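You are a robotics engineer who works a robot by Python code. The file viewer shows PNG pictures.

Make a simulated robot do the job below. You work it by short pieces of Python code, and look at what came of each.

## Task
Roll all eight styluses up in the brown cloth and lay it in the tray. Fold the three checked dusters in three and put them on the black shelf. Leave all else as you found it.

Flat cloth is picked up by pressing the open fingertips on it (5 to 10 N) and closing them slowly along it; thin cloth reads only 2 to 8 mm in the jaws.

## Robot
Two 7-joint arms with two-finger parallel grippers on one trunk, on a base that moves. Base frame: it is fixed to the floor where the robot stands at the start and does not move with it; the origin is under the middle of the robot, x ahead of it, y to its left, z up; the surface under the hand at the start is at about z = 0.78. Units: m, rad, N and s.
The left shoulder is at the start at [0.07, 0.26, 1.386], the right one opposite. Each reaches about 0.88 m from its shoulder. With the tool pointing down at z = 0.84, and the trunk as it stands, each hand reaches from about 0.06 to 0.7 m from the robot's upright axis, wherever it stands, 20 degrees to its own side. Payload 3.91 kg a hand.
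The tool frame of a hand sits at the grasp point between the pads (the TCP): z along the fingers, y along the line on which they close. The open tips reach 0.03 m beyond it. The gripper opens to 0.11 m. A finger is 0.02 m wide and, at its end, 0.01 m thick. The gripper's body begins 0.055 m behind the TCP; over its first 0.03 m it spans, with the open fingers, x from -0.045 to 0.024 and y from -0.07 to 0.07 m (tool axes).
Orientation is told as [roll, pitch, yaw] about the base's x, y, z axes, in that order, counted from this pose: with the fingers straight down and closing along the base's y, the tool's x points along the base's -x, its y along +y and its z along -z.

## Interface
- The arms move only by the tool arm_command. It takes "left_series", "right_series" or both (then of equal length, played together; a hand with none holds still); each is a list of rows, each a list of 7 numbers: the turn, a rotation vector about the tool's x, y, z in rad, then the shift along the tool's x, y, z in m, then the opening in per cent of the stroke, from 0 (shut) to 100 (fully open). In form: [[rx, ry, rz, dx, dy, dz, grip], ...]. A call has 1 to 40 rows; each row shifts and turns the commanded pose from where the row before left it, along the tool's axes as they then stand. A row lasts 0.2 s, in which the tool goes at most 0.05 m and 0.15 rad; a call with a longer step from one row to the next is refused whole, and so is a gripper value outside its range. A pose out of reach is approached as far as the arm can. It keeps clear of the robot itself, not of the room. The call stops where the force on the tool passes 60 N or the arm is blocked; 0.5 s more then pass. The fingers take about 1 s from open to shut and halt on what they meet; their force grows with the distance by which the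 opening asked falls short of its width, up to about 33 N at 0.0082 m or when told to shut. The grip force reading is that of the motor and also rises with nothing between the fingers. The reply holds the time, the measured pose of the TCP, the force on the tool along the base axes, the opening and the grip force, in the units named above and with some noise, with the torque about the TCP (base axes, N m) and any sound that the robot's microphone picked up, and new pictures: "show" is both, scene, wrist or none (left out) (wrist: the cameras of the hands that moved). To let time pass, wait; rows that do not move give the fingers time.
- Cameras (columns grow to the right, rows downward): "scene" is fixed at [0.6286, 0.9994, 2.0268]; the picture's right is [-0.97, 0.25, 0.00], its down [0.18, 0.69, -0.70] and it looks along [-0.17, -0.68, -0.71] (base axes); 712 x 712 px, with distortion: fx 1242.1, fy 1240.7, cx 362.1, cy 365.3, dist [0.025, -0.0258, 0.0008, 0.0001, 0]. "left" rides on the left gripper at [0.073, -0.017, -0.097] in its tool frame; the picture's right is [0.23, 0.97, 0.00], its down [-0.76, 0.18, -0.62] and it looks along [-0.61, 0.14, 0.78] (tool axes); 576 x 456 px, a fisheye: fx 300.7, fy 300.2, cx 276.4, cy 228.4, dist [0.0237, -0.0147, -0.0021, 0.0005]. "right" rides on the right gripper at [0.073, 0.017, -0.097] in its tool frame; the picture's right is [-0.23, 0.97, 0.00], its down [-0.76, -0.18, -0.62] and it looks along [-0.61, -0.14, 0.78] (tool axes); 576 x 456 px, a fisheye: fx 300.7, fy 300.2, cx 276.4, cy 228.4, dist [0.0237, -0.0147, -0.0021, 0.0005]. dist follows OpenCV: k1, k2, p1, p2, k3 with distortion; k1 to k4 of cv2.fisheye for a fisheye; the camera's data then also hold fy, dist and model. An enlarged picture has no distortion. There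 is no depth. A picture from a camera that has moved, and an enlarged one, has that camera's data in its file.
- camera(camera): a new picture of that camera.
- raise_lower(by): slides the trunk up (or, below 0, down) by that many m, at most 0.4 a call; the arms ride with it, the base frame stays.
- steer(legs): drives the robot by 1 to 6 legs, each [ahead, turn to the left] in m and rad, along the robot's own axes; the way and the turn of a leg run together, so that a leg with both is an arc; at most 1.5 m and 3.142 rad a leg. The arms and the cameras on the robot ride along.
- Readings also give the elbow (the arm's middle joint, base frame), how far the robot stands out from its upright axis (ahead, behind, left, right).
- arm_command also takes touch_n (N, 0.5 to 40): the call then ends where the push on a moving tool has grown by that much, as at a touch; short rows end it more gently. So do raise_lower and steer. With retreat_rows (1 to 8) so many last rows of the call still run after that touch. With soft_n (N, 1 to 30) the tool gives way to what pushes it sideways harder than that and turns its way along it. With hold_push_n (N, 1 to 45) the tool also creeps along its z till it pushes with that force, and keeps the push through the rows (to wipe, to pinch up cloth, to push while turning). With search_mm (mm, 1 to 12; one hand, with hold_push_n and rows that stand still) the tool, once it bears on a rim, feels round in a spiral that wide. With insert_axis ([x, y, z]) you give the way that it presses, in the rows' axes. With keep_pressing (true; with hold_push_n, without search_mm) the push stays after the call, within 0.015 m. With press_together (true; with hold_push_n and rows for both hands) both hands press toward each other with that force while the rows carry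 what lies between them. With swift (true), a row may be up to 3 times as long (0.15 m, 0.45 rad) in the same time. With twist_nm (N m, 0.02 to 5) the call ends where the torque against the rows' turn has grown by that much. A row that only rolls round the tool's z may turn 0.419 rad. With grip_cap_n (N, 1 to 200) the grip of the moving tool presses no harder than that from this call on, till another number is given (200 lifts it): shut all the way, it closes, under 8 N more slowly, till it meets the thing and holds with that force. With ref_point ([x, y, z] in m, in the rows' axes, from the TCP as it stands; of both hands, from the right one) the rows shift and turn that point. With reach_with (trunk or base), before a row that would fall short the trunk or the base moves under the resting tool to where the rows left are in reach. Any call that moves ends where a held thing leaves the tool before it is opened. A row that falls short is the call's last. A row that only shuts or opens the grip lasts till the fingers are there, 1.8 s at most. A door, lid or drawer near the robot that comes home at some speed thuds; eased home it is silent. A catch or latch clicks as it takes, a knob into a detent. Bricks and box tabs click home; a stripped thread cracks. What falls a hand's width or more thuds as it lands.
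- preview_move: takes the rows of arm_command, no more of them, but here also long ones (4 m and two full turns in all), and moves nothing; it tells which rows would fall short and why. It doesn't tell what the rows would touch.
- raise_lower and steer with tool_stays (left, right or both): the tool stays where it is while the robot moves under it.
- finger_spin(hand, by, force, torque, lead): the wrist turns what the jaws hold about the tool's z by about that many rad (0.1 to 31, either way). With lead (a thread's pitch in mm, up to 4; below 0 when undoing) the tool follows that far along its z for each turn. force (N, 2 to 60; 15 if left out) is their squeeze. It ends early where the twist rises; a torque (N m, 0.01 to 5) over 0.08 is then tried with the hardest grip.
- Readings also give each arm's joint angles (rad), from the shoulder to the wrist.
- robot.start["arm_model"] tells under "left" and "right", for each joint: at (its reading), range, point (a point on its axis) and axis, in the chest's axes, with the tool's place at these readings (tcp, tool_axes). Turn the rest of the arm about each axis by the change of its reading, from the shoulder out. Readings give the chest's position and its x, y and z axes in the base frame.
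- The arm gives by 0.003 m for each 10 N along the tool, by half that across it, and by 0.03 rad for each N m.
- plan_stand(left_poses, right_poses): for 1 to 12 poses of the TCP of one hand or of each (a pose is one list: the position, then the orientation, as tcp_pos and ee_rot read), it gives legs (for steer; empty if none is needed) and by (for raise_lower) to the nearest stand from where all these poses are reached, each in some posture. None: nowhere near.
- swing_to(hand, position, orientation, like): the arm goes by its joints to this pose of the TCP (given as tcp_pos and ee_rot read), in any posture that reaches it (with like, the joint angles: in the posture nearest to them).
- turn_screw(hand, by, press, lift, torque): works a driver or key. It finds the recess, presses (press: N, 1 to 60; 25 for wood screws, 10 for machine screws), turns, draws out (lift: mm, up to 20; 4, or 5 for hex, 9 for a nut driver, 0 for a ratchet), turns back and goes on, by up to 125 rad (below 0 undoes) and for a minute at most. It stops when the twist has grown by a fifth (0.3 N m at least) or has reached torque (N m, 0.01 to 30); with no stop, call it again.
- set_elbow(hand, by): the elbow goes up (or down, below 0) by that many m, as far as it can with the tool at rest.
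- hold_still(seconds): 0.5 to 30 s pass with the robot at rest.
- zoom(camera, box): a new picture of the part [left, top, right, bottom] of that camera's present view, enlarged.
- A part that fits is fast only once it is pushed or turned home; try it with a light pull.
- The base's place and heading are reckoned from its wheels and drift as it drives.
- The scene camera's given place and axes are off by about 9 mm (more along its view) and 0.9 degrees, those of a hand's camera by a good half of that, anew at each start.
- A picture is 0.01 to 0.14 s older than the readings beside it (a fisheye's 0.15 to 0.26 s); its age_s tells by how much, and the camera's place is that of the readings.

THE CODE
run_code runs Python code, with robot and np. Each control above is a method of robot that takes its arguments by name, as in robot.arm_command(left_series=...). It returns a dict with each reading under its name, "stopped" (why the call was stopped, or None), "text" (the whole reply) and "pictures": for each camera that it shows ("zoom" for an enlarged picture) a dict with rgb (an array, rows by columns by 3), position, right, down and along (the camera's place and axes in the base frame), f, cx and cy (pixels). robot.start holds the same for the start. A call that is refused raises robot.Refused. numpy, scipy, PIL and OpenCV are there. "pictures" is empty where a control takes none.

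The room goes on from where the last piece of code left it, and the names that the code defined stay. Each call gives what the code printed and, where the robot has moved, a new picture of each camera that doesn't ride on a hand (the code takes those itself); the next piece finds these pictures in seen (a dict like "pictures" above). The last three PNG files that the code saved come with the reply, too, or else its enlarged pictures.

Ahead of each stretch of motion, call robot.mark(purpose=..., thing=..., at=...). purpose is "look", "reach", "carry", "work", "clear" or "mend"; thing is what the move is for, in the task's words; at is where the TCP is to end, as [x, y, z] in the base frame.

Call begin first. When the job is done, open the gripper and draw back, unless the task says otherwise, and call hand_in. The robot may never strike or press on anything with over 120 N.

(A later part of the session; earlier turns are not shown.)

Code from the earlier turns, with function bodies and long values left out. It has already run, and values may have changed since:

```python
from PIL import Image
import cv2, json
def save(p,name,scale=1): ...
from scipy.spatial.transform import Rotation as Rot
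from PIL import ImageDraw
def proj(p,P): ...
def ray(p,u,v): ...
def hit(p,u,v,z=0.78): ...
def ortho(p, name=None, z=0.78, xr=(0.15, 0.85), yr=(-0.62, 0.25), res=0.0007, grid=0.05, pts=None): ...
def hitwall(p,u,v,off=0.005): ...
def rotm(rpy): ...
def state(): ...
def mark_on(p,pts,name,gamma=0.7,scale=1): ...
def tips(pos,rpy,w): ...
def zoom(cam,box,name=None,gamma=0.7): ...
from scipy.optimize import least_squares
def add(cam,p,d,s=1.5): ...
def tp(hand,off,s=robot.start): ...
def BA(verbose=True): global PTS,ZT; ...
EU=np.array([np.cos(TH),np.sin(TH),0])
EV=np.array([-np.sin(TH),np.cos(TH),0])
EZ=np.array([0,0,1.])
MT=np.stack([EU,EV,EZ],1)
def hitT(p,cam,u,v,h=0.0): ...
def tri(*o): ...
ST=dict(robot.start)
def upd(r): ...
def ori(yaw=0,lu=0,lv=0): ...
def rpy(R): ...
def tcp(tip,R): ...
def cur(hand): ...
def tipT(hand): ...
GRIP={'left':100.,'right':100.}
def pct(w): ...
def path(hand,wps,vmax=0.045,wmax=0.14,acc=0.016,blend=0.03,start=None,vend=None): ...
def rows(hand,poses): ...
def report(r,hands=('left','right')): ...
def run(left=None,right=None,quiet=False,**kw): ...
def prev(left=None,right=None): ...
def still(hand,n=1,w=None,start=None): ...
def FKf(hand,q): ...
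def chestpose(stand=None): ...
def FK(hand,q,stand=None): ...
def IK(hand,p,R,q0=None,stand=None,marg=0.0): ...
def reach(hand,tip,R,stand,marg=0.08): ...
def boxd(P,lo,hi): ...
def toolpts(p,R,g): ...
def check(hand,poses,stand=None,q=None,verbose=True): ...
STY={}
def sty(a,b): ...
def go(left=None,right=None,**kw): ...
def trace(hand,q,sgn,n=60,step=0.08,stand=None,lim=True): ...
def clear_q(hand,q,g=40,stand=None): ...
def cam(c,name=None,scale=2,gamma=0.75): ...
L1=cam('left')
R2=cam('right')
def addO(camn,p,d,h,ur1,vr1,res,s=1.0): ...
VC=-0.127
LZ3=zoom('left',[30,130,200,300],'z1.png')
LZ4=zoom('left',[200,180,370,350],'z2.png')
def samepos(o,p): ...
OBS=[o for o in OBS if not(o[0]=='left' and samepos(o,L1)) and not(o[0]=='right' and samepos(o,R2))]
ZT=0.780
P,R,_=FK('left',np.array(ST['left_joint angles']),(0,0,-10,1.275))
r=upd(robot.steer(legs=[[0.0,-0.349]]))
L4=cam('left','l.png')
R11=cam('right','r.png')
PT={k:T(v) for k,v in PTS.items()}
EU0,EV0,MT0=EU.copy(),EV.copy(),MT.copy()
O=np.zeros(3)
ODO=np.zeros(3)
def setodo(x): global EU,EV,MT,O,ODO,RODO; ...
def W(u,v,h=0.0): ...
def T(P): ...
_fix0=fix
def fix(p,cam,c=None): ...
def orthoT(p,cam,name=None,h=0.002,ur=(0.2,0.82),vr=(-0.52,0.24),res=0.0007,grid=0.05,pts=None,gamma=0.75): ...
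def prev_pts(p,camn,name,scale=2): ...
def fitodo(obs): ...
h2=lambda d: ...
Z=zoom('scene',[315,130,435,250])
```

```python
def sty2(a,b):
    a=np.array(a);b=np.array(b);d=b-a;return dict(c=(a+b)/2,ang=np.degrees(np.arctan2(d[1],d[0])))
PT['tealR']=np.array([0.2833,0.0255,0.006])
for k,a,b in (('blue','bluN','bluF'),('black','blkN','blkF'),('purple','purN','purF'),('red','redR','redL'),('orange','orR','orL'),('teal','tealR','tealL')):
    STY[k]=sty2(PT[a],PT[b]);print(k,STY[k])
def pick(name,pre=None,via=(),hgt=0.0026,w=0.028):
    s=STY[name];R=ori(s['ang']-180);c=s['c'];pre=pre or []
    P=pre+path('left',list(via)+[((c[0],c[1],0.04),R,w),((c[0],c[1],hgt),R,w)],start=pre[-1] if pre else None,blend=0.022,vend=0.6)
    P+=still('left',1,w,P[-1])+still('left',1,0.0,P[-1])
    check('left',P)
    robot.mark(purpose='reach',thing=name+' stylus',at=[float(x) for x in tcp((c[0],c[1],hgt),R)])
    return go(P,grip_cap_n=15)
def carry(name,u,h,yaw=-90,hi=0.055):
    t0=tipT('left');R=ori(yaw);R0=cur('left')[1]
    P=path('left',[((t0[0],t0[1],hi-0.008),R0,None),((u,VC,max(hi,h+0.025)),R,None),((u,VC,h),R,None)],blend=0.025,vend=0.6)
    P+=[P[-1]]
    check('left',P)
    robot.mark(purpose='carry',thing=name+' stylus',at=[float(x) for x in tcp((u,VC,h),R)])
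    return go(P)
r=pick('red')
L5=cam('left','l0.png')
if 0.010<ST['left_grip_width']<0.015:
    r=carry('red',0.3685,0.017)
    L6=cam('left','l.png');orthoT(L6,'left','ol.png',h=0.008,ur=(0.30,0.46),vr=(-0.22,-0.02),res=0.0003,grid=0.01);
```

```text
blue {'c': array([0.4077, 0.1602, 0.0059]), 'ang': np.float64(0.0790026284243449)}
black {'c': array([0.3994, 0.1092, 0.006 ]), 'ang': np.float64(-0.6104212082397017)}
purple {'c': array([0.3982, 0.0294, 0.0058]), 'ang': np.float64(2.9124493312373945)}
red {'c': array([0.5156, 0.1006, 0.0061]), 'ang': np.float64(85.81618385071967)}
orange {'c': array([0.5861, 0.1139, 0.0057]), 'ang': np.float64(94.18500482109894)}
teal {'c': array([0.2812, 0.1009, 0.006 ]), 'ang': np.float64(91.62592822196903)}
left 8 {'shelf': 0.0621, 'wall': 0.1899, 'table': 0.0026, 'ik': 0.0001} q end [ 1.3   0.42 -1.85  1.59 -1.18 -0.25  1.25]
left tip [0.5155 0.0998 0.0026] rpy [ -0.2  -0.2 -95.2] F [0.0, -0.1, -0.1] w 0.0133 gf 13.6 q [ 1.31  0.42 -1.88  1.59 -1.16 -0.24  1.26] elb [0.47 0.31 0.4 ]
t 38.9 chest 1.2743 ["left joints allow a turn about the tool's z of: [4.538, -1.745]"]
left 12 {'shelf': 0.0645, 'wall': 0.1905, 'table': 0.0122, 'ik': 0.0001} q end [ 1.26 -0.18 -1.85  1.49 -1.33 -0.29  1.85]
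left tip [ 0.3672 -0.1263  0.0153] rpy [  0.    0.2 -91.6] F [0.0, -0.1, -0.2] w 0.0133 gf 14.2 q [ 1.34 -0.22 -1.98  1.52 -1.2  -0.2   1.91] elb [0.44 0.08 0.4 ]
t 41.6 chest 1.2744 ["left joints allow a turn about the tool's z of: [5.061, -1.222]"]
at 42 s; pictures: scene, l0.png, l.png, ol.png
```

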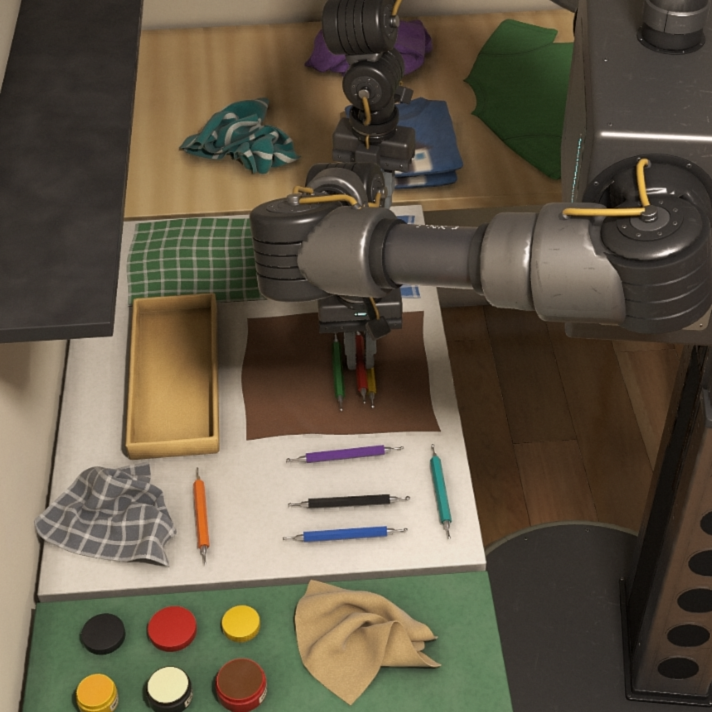

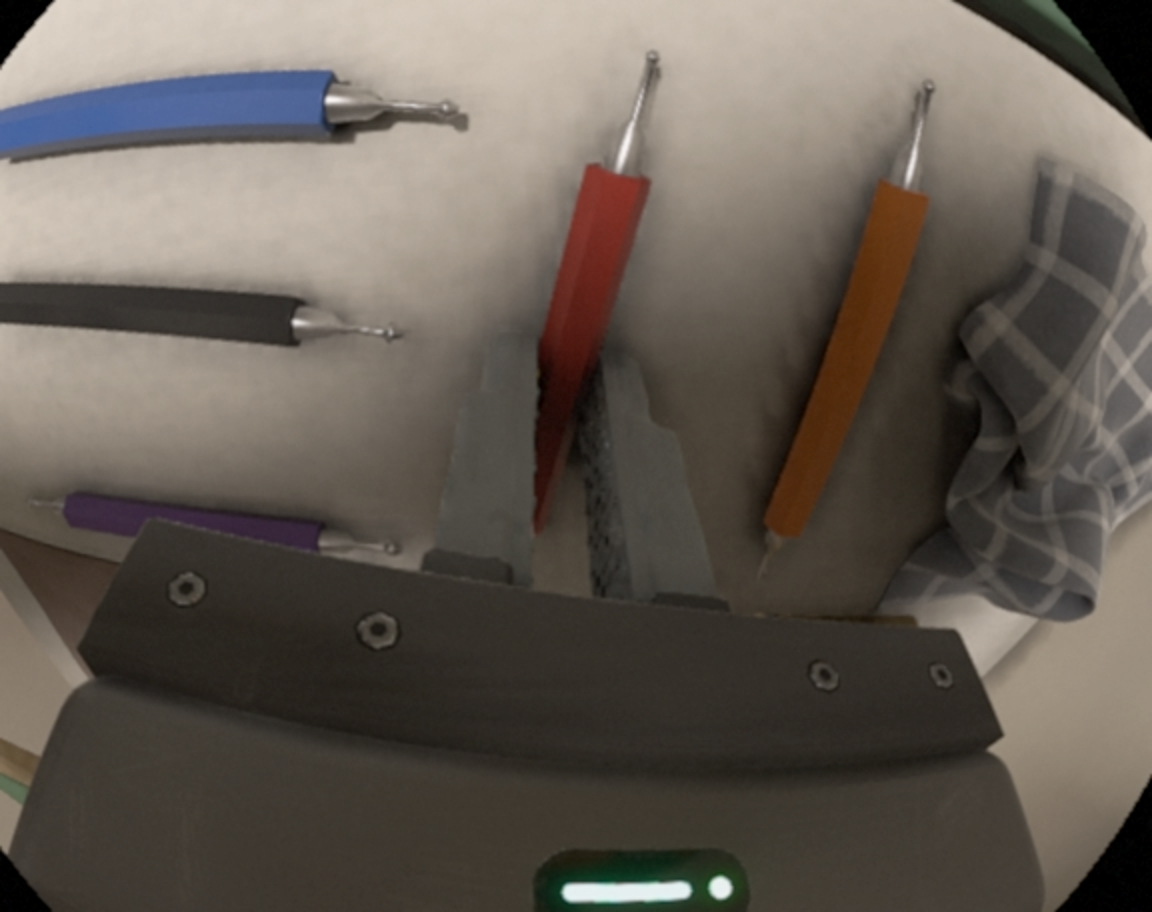

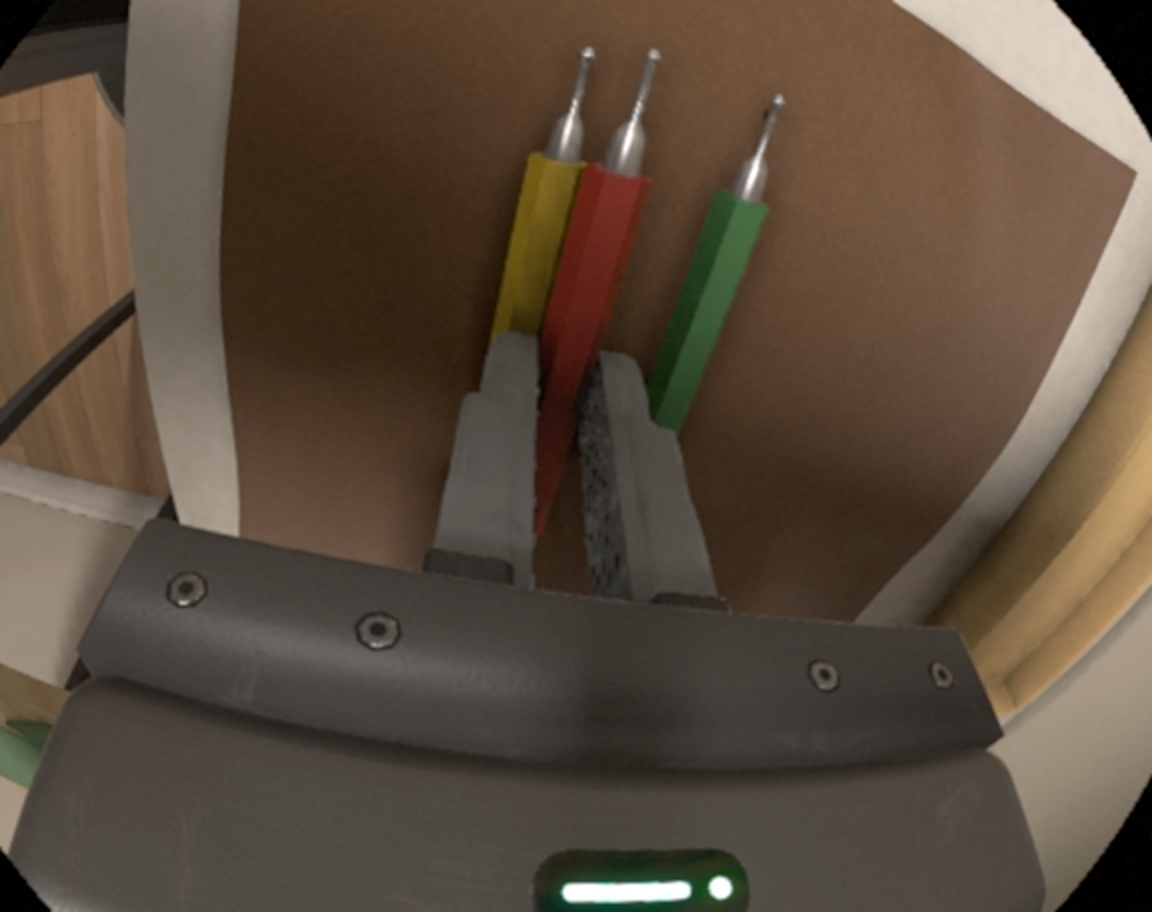

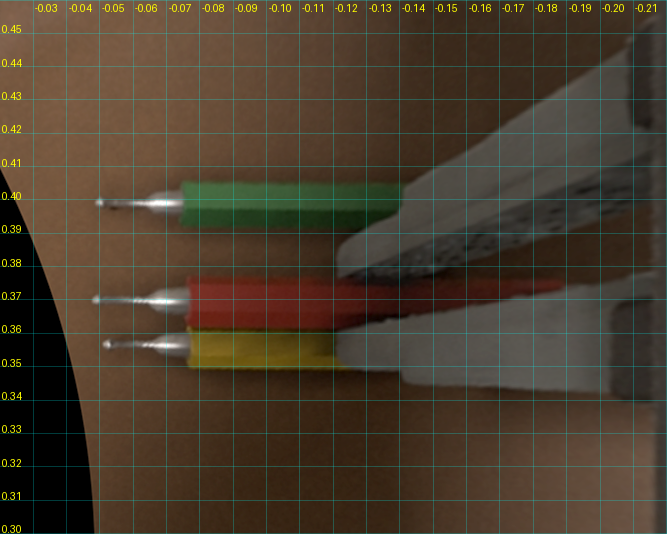

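```python
def release(du=0.0,w=0.022):
    t0=tipT('left');p,R=cur('left')
    P=[(p+EU*du,R,GRIP['left'])] if du else []
    P+=[(p+EU*du,R,pct(w))]
    return P,(t0[0]+du,t0[1],max(0.05,t0[2]+0.025))
pre,up=release(0.001)
s=STY['orange'];R=ori(s['ang']-180);c=s['c']
P=pre+path('left',[(up,None,None),((c[0],c[1],0.04),R,0.028),((c[0],c[1],0.0026),R,0.028)],start=pre[-1],blend=0.022)
check('left',P);
```

```text
left 14 {'shelf': 0.0301, 'wall': 0.1372, 'table': 0.0026, 'ik': 0.0001} q end [ 1.42  0.35 -2.07  1.33 -1.   -0.01  1.26]
at 42 s; pictures: none, as the robot has not moved
```

```python
def letgo(name,du=0.0,w=0.022):
    pre,up=release(du,w)
    robot.mark(purpose='clear',thing=name+' stylus',at=[float(x) for x in pre[-1][0]])
    go(pre,quiet=True);return [(up,None,None)]
via=letgo('red',0.001)
r=pick('orange',via=via)
cam('scene','s.png')
if 0.010<ST['left_grip_width']<0.015:
    r=carry('orange',0.3835,0.017)
    L6=cam('left','l.png');orthoT(L6,'left','ol.png',h=0.008,ur=(0.30,0.46),vr=(-0.22,-0.02),res=0.0003,grid=0.01);
```

```text
left 14 {'shelf': 0.0301, 'wall': 0.1372, 'table': 0.0026, 'ik': 0.0001} q end [ 1.42  0.35 -2.07  1.33 -1.   -0.01  1.26]
left tip [0.5854 0.1149 0.0036] rpy [  0.   -0.1 -87.1] F [-0.2, 0.0, 0.2] w 0.0133 gf 14.7 q [ 1.42  0.36 -2.06  1.34 -1.01 -0.02  1.25] elb [0.49 0.29 0.43]
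t 46.5 chest 1.2738 ["left joints allow a turn about the tool's z of: [4.538, -1.92]"]
left 13 {'shelf': 0.0277, 'wall': 0.1376, 'table': 0.0133, 'ik': 0.0001} q end [ 1.35 -0.2  -1.97  1.48 -1.2  -0.19  1.86]
left tip [ 0.3843 -0.1278  0.0151] rpy [  0.1  -0.1 -90.8] F [0.1, 0.0, -0.3] w 0.0133 gf 14.4 q [ 1.34 -0.2  -1.97  1.47 -1.2  -0.2   1.86] elb [0.44 0.08 0.4 ]
t 49.3 chest 1.2763 ["left joints allow a turn about the tool's z of: [5.061, -1.222]"]
at 49 s; pictures: scene, s.png, l.png, ol.png
```

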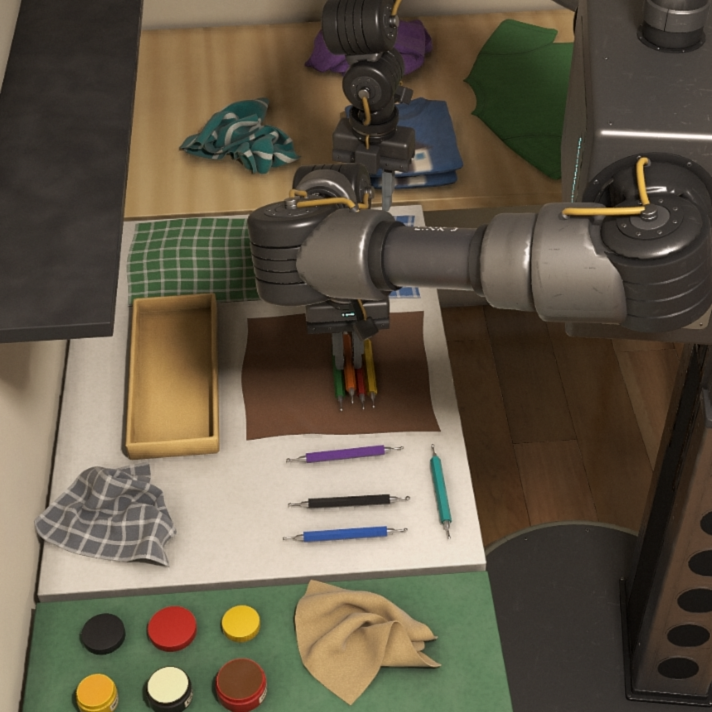

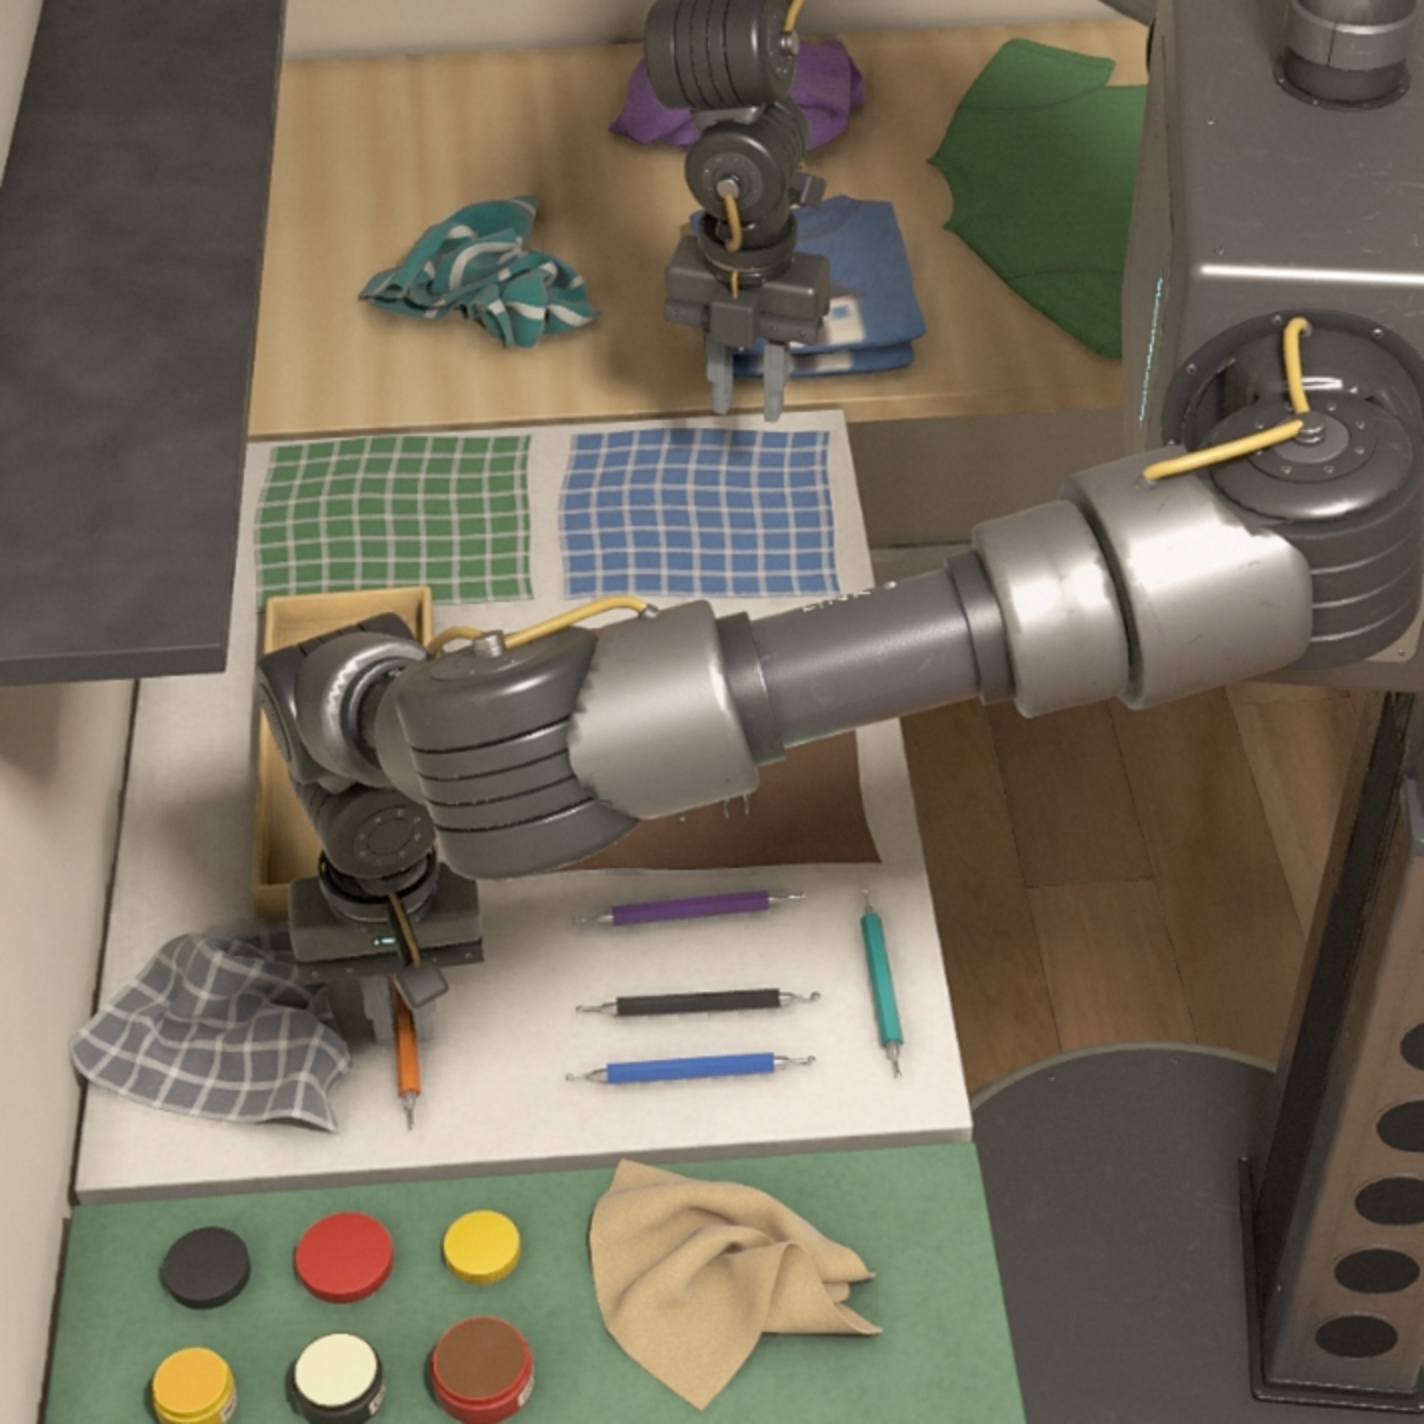

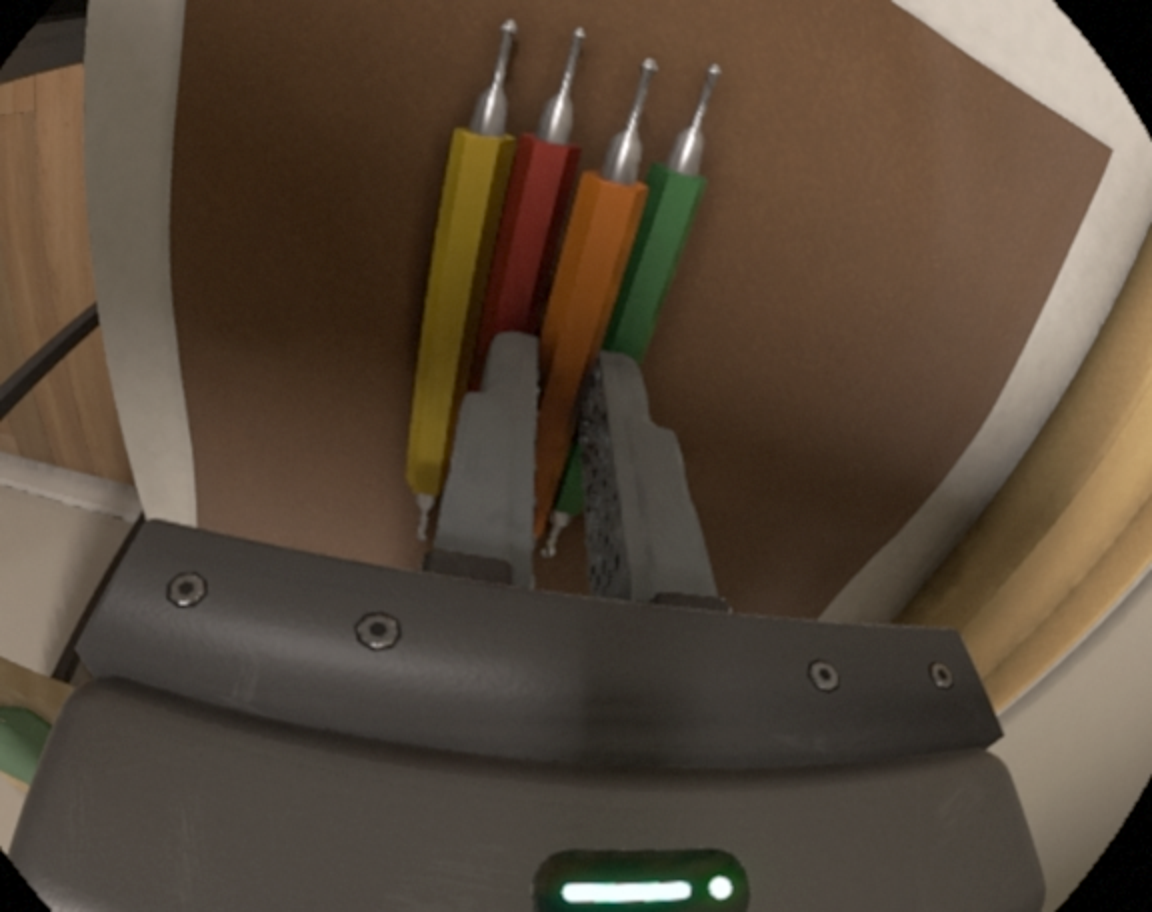

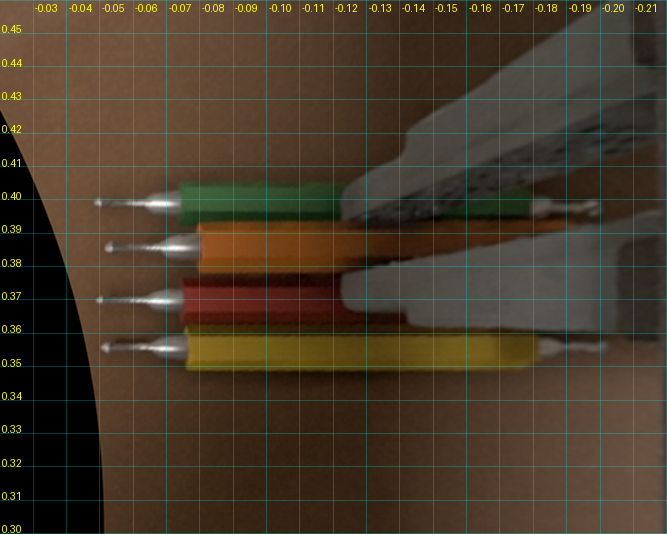

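```python
via=letgo('orange')
r=pick('teal',via=via)
cam('left','l0.png')
if 0.010<ST['left_grip_width']<0.015:
    r=carry('teal',0.3627,0.0178)
    L6=cam('left','l.png');orthoT(L6,'left','ol.png',h=0.008,ur=(0.30,0.46),vr=(-0.22,-0.02),res=0.0003,grid=0.01);
```

```text
left 13 {'shelf': 0.0804, 'wall': 0.2363, 'table': 0.0026, 'ik': 0.0001} q end [ 1.22  0.22 -2.12  2.27 -1.3  -0.66  2.25]
left tip [0.2823 0.101  0.0013] rpy [  0.1  -0.3 -89.8] F [-0.1, 0.0, -0.2] w 0.0133 gf 14.8 q [ 1.29  0.18 -2.23  2.27 -1.17 -0.66  2.24] elb [0.47 0.23 0.37]
t 54.2 chest 1.2753 ["left joints allow a turn about the tool's z of: [5.236, -0.698]"]
left 12 {'shelf': 0.0742, 'wall': 0.2312, 'table': 0.0098, 'ik': 0.0001} q end [ 1.39 -0.24 -2.05  1.55 -1.13 -0.16  1.97]
left tip [ 0.3621 -0.1268  0.0173] rpy [ -0.1  -0.3 -91.1] F [-0.2, 0.2, -0.2] w 0.0133 gf 15.1 q [ 1.39 -0.24 -2.05  1.55 -1.12 -0.17  1.97] elb [0.44 0.07 0.42]
t 56.8 chest 1.2757 ["left joints allow a turn about the tool's z of: [5.061, -1.047]"]
at 57 s; pictures: scene, l0.png, l.png, ol.png
```

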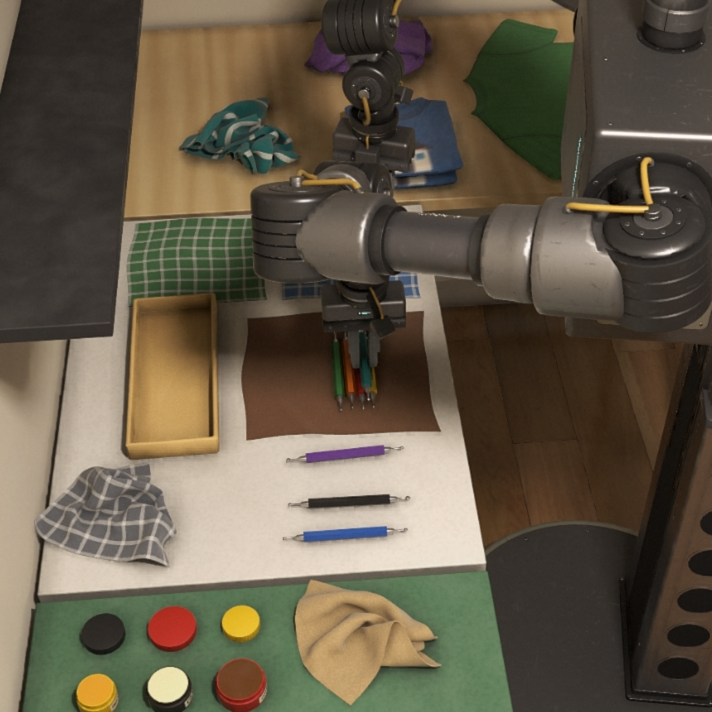

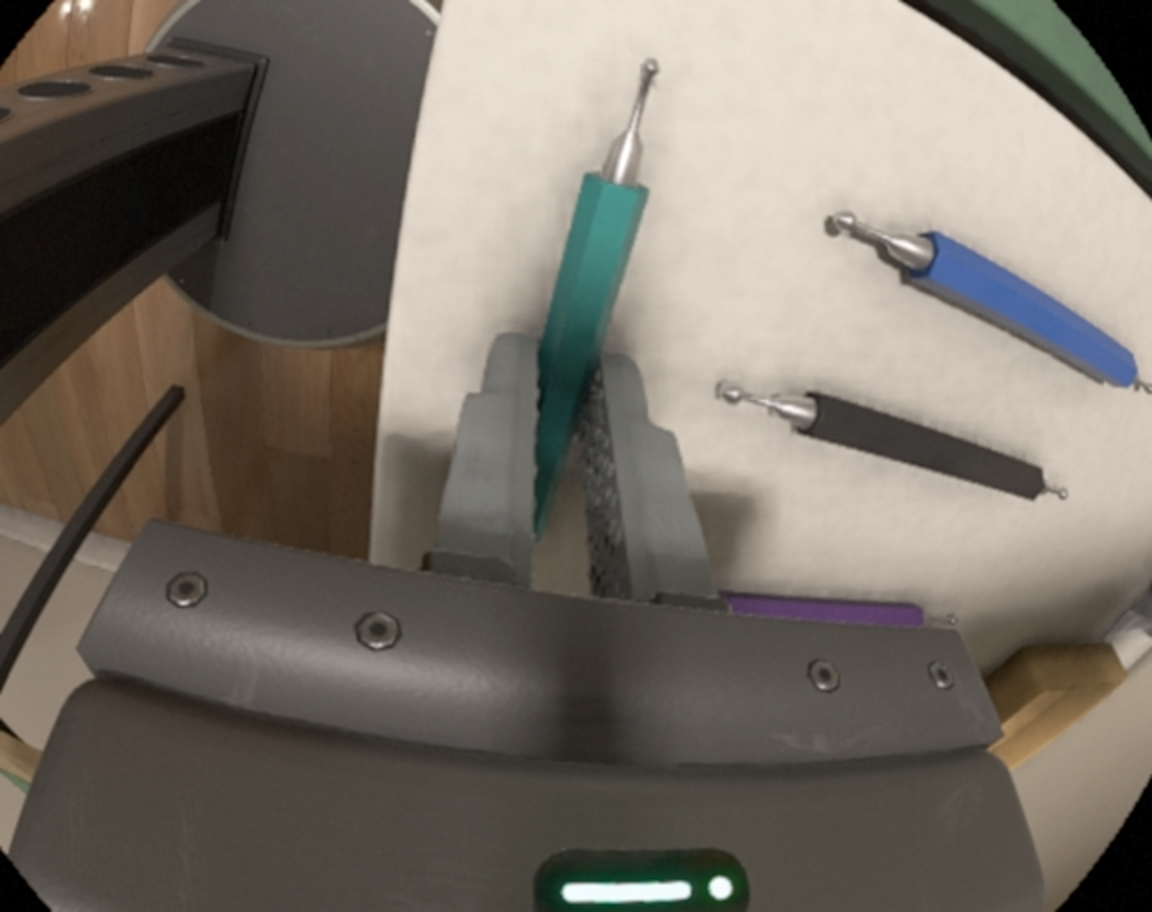

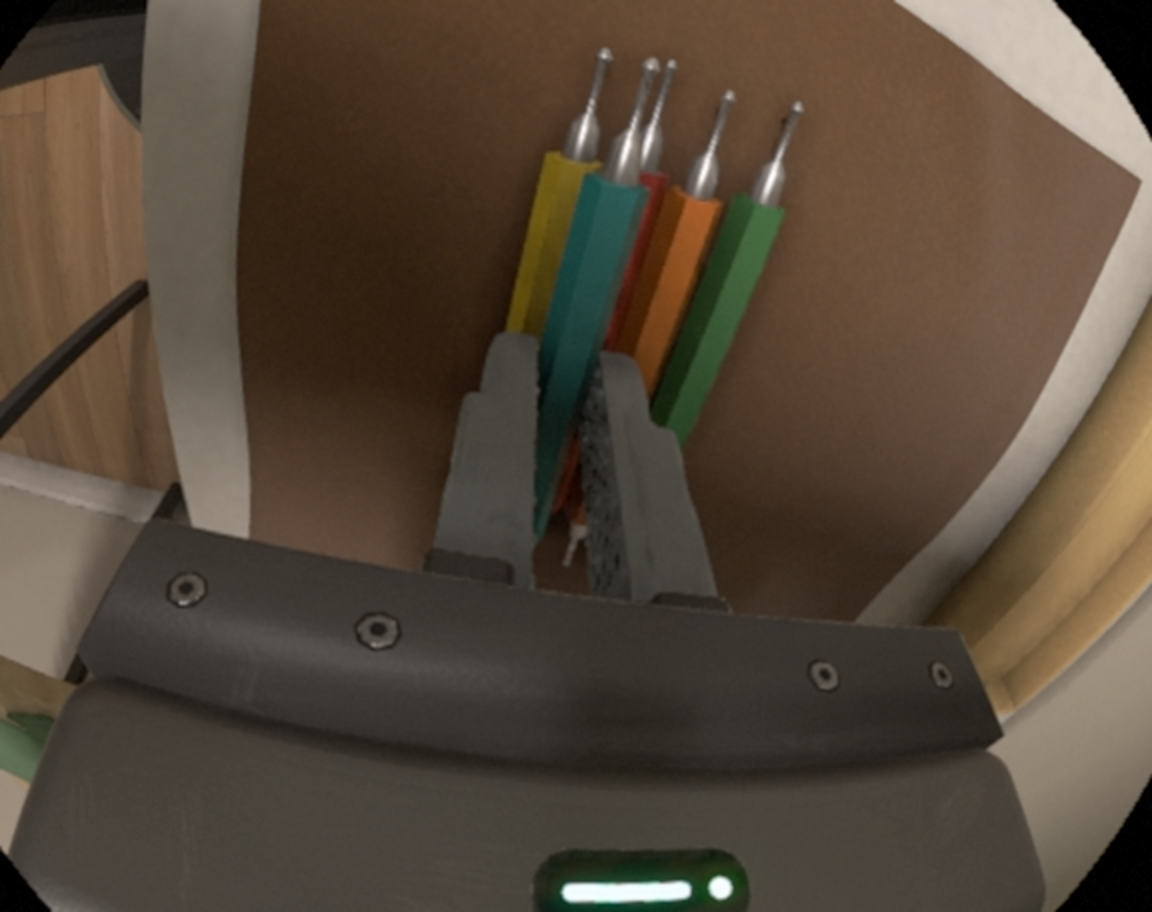

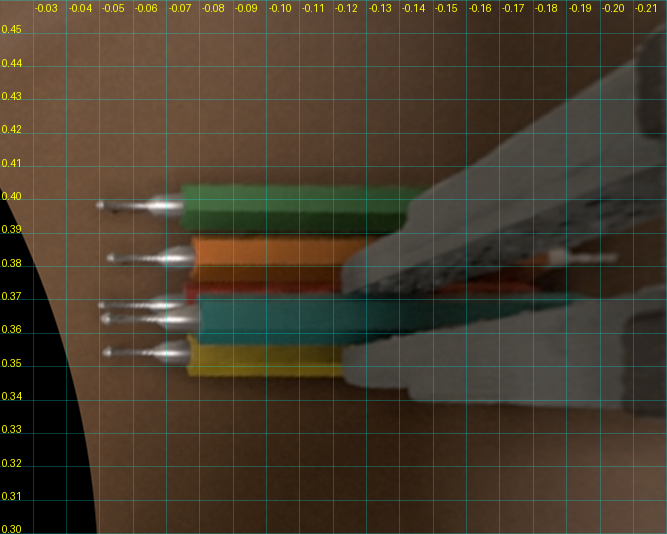

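```python
def letgo(name,du=0.0,dz=0.0,w=0.022):
    t0=tipT('left');p,R=cur('left');p=p+EU*du+EZ*dz
    pre=([(p,R,GRIP['left'])] if (du or dz) else [])+[(p,R,pct(w))]
    robot.mark(purpose='clear',thing=name+' stylus',at=[float(x) for x in p])
    go(pre,quiet=True);return [((t0[0]+du,t0[1],max(0.05,t0[2]+0.03)),None,None)]
via=letgo('teal',dz=-0.0012)
r=pick('purple',via=via)
cam('left','l0.png')
if 0.010<ST['left_grip_width']<0.015:
    r=carry('purple',0.3908,0.0168,hi=0.06)
    L6=cam('left','l.png');orthoT(L6,'left','ol.png',h=0.019,ur=(0.30,0.46),vr=(-0.22,-0.02),res=0.0003,grid=0.01);
```

```text
left 18 {'shelf': 0.0707, 'wall': 0.2252, 'table': 0.0026, 'ik': 0.0001} q end [ 1.52  0.07 -2.33  1.89 -0.85 -0.27  0.39]
left tip [0.3989 0.0294 0.0024] rpy [  0.2   0.1 181.5] F [-0.2, 0.2, 0.5] w 0.0133 gf 14.3 q [ 1.45  0.13 -2.21  1.88 -0.97 -0.31  0.34] elb [0.49 0.2  0.43]
t 62.6 chest 1.2754 ["left joints allow a turn about the tool's z of: [3.491, -2.793]"]
left 17 {'shelf': 0.0679, 'wall': 0.2237, 'table': 0.0121, 'ik': 0.0001} q end [ 1.35 -0.2  -1.98  1.46 -1.19 -0.17  1.84]
left tip [ 0.3907 -0.1267  0.0163] rpy [  0.   -0.2 -91.2] F [0.0, 0.0, -0.1] w 0.0133 gf 14.0 q [ 1.34 -0.19 -1.97  1.46 -1.19 -0.18  1.83] elb [0.45 0.08 0.4 ]
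t 66.3 chest 1.2754 ["left joints allow a turn about the tool's z of: [5.061, -1.222]"]
at 66 s; pictures: scene, l0.png, l.png, ol.png
```

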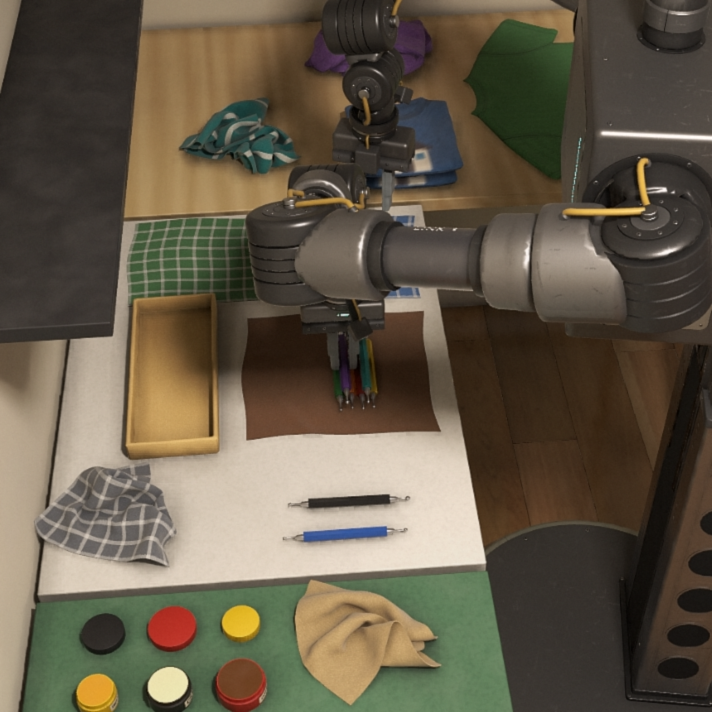

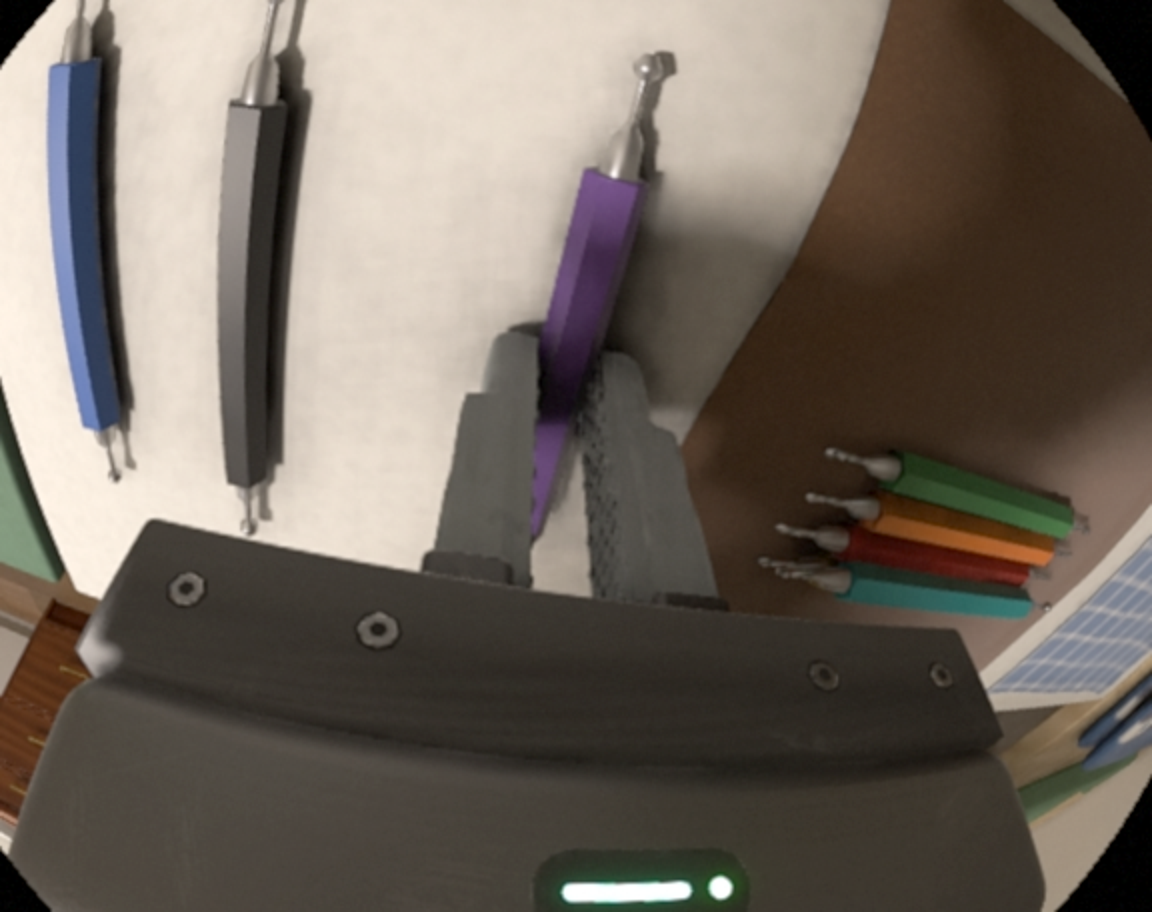

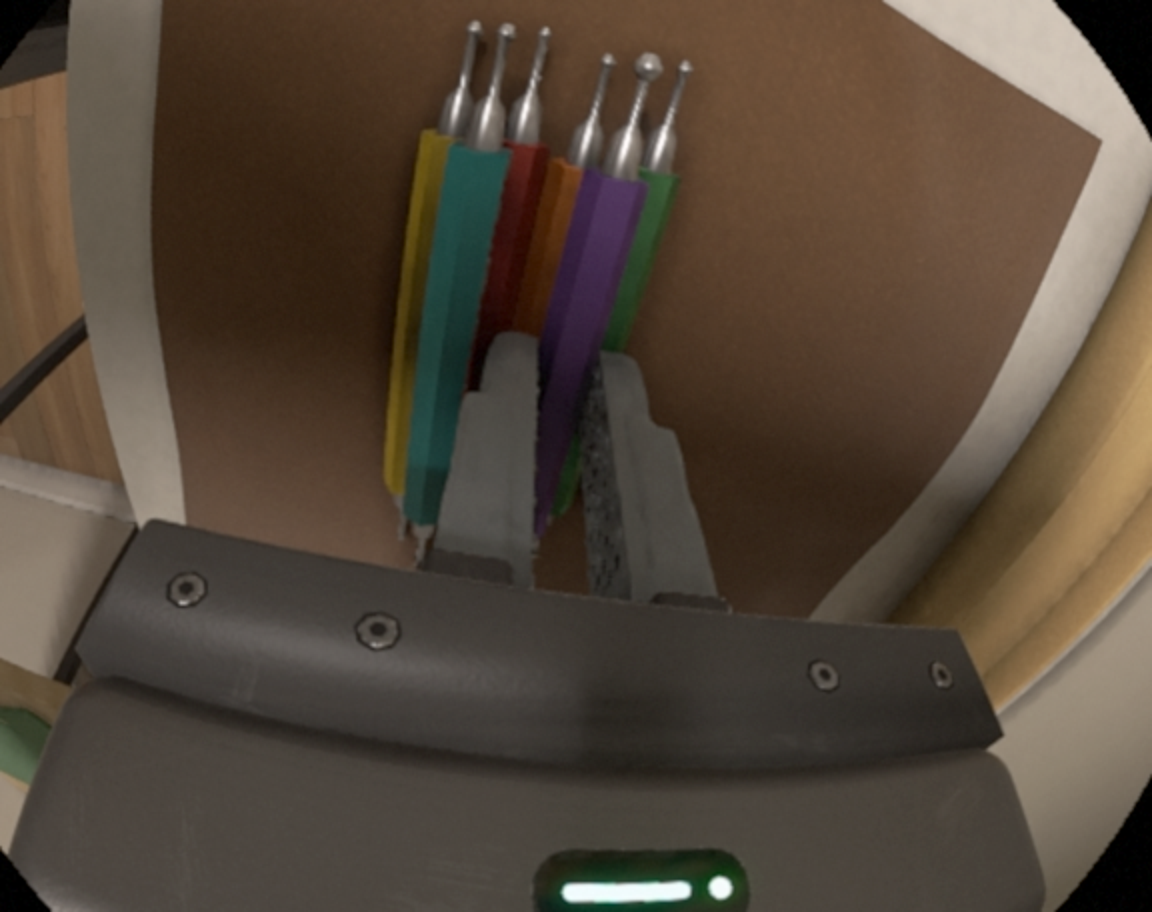

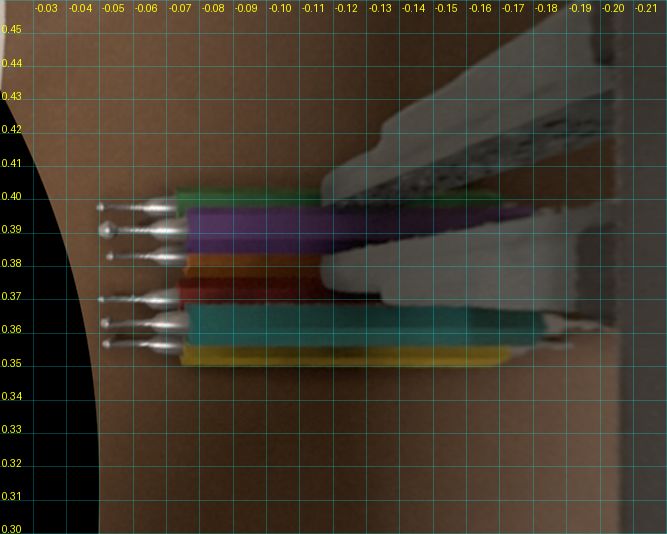

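```python
via=letgo('purple',w=0.0195)
r=pick('black',via=via)
if 0.010<ST['left_grip_width']<0.015:
    r=carry('black',0.3768,0.0278,hi=0.06)
    L6=cam('left','l.png');orthoT(L6,'left','ol.png',h=0.019,ur=(0.30,0.46),vr=(-0.22,-0.02),res=0.0003,grid=0.01);
```

```text
left 18 {'shelf': 0.0664, 'wall': 0.2219, 'table': 0.0026, 'ik': 0.0001} q end [ 1.45  0.34 -2.25  2.01 -0.95 -0.4   0.17]
left tip [0.3991 0.1091 0.0038] rpy [ -0.2   0.  178.2] F [0.3, -0.1, 0.2] w 0.0133 gf 14.6 q [ 1.42  0.36 -2.19  2.01 -1.   -0.4   0.17] elb [0.48 0.29 0.42]
t 71.9 chest 1.2753 ["left joints allow a turn about the tool's z of: [3.142, -2.793]"]
left 17 {'shelf': 0.0666, 'wall': 0.222, 'table': 0.0138, 'ik': 0.0002} q end [ 1.35 -0.2  -1.94  1.51 -1.23 -0.2   1.89]
left tip [ 0.3769 -0.1267  0.027 ] rpy [ -0.2   0.3 -91.4] F [0.0, 0.2, -0.2] w 0.0133 gf 14.4 q [ 1.37 -0.21 -1.97  1.51 -1.21 -0.17  1.9 ] elb [0.45 0.08 0.41]
t 75.5 chest 1.2755 ["left joints allow a turn about the tool's z of: [5.061, -1.222]"]
at 75 s; pictures: scene, l.png, ol.png
```

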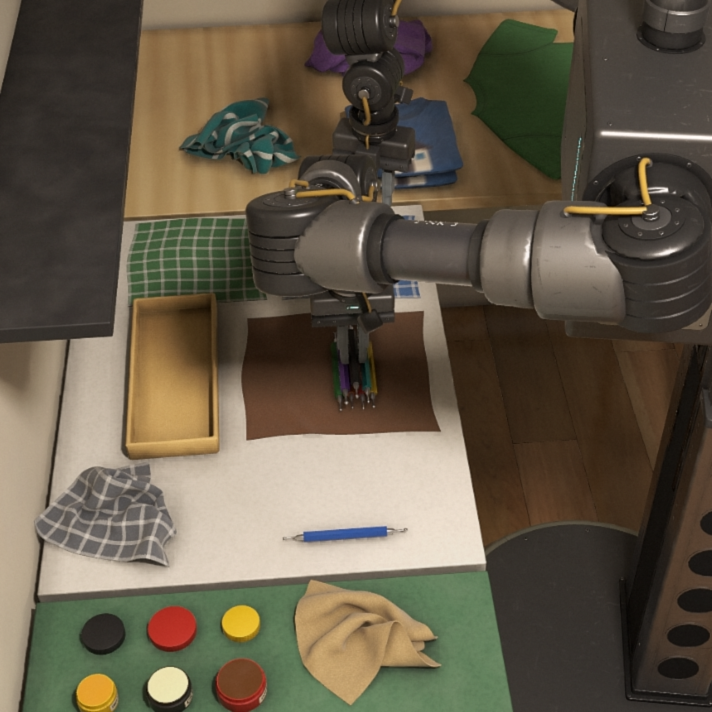

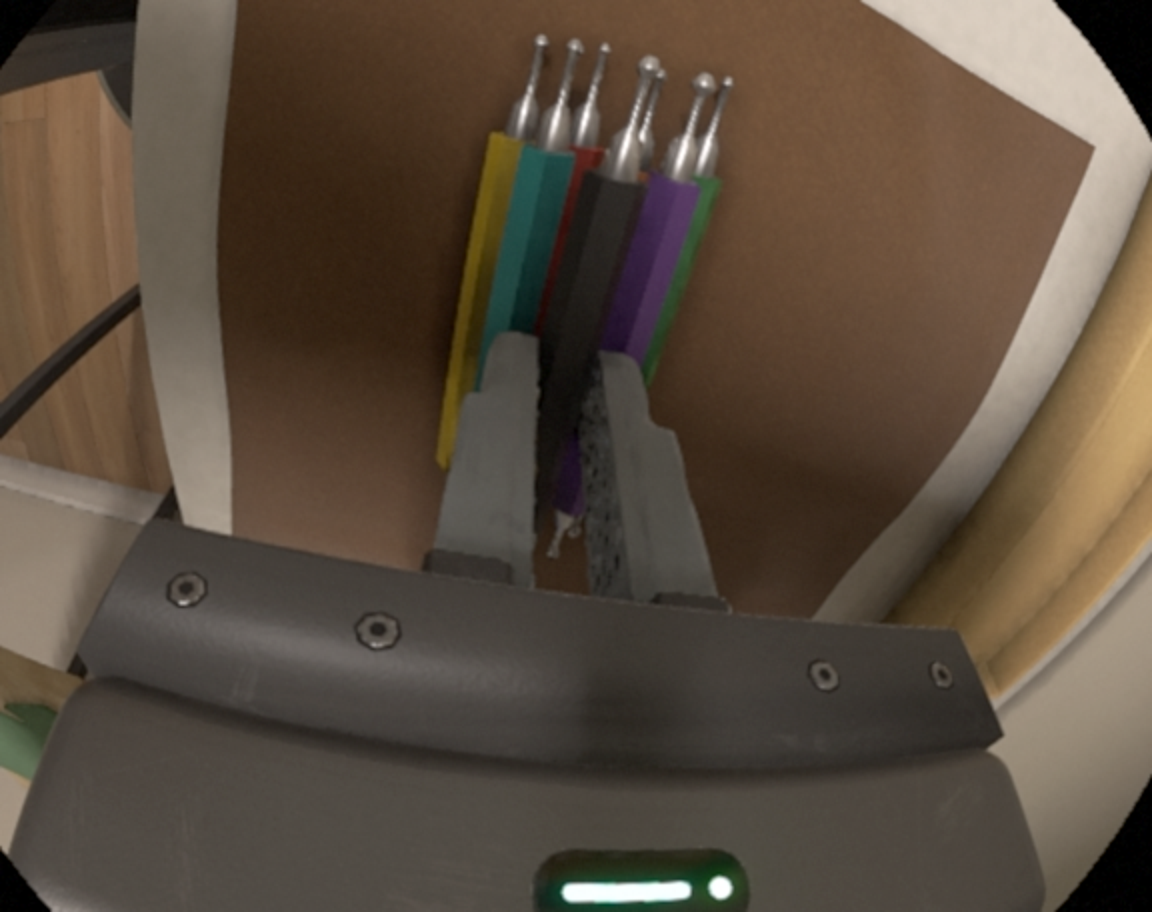

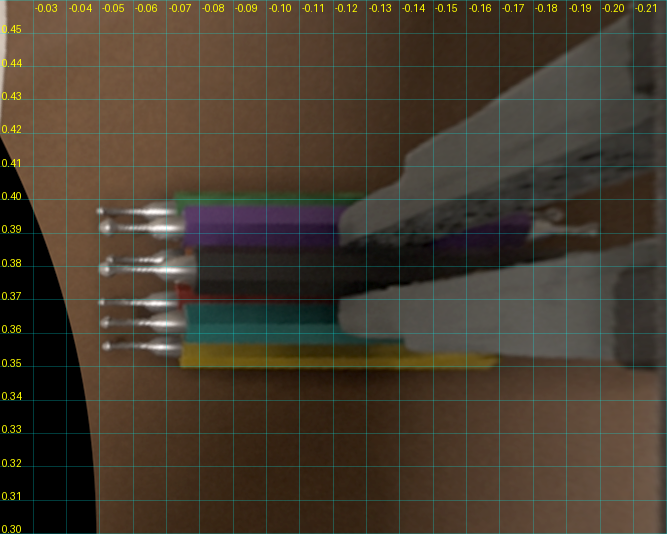

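```python
via=letgo('black')
r=pick('blue',via=via)
if 0.010<ST['left_grip_width']<0.015:
    r=carry('blue',0.370,0.029,hi=0.06)
    L6=cam('left','l.png');orthoT(L6,'left','ol.png',h=0.019,ur=(0.30,0.46),vr=(-0.22,-0.02),res=0.0003,grid=0.01);
```

```text
left 18 {'shelf': 0.0669, 'wall': 0.2221, 'table': 0.0026, 'ik': 0.0001} q end [ 1.45  0.5  -2.26  2.05 -0.92 -0.42  0.05]
left tip [0.4061 0.161  0.0024] rpy [  0.    0.1 179.1] F [-0.2, 0.0, 0.4] w 0.0133 gf 14.6 q [ 1.41  0.52 -2.19  2.05 -0.99 -0.43  0.04] elb [0.47 0.35 0.42]
t 81.3 chest 1.2747 ["left joints allow a turn about the tool's z of: [3.142, -2.967]"]
left 17 {'shelf': 0.0666, 'wall': 0.2225, 'table': 0.0124, 'ik': 0.0002} q end [ 1.35 -0.2  -1.94  1.54 -1.24 -0.2   1.92]
left tip [ 0.3704 -0.1279  0.0288] rpy [ -0.1  -0.4 -91.4] F [-0.1, 0.0, -0.2] w 0.0133 gf 14.9 q [ 1.39 -0.21 -1.99  1.55 -1.18 -0.17  1.93] elb [0.45 0.08 0.42]
t 84.9 chest 1.2751 ["left joints allow a turn about the tool's z of: [5.061, -1.047]"]
at 85 s; pictures: scene, l.png, ol.png
```

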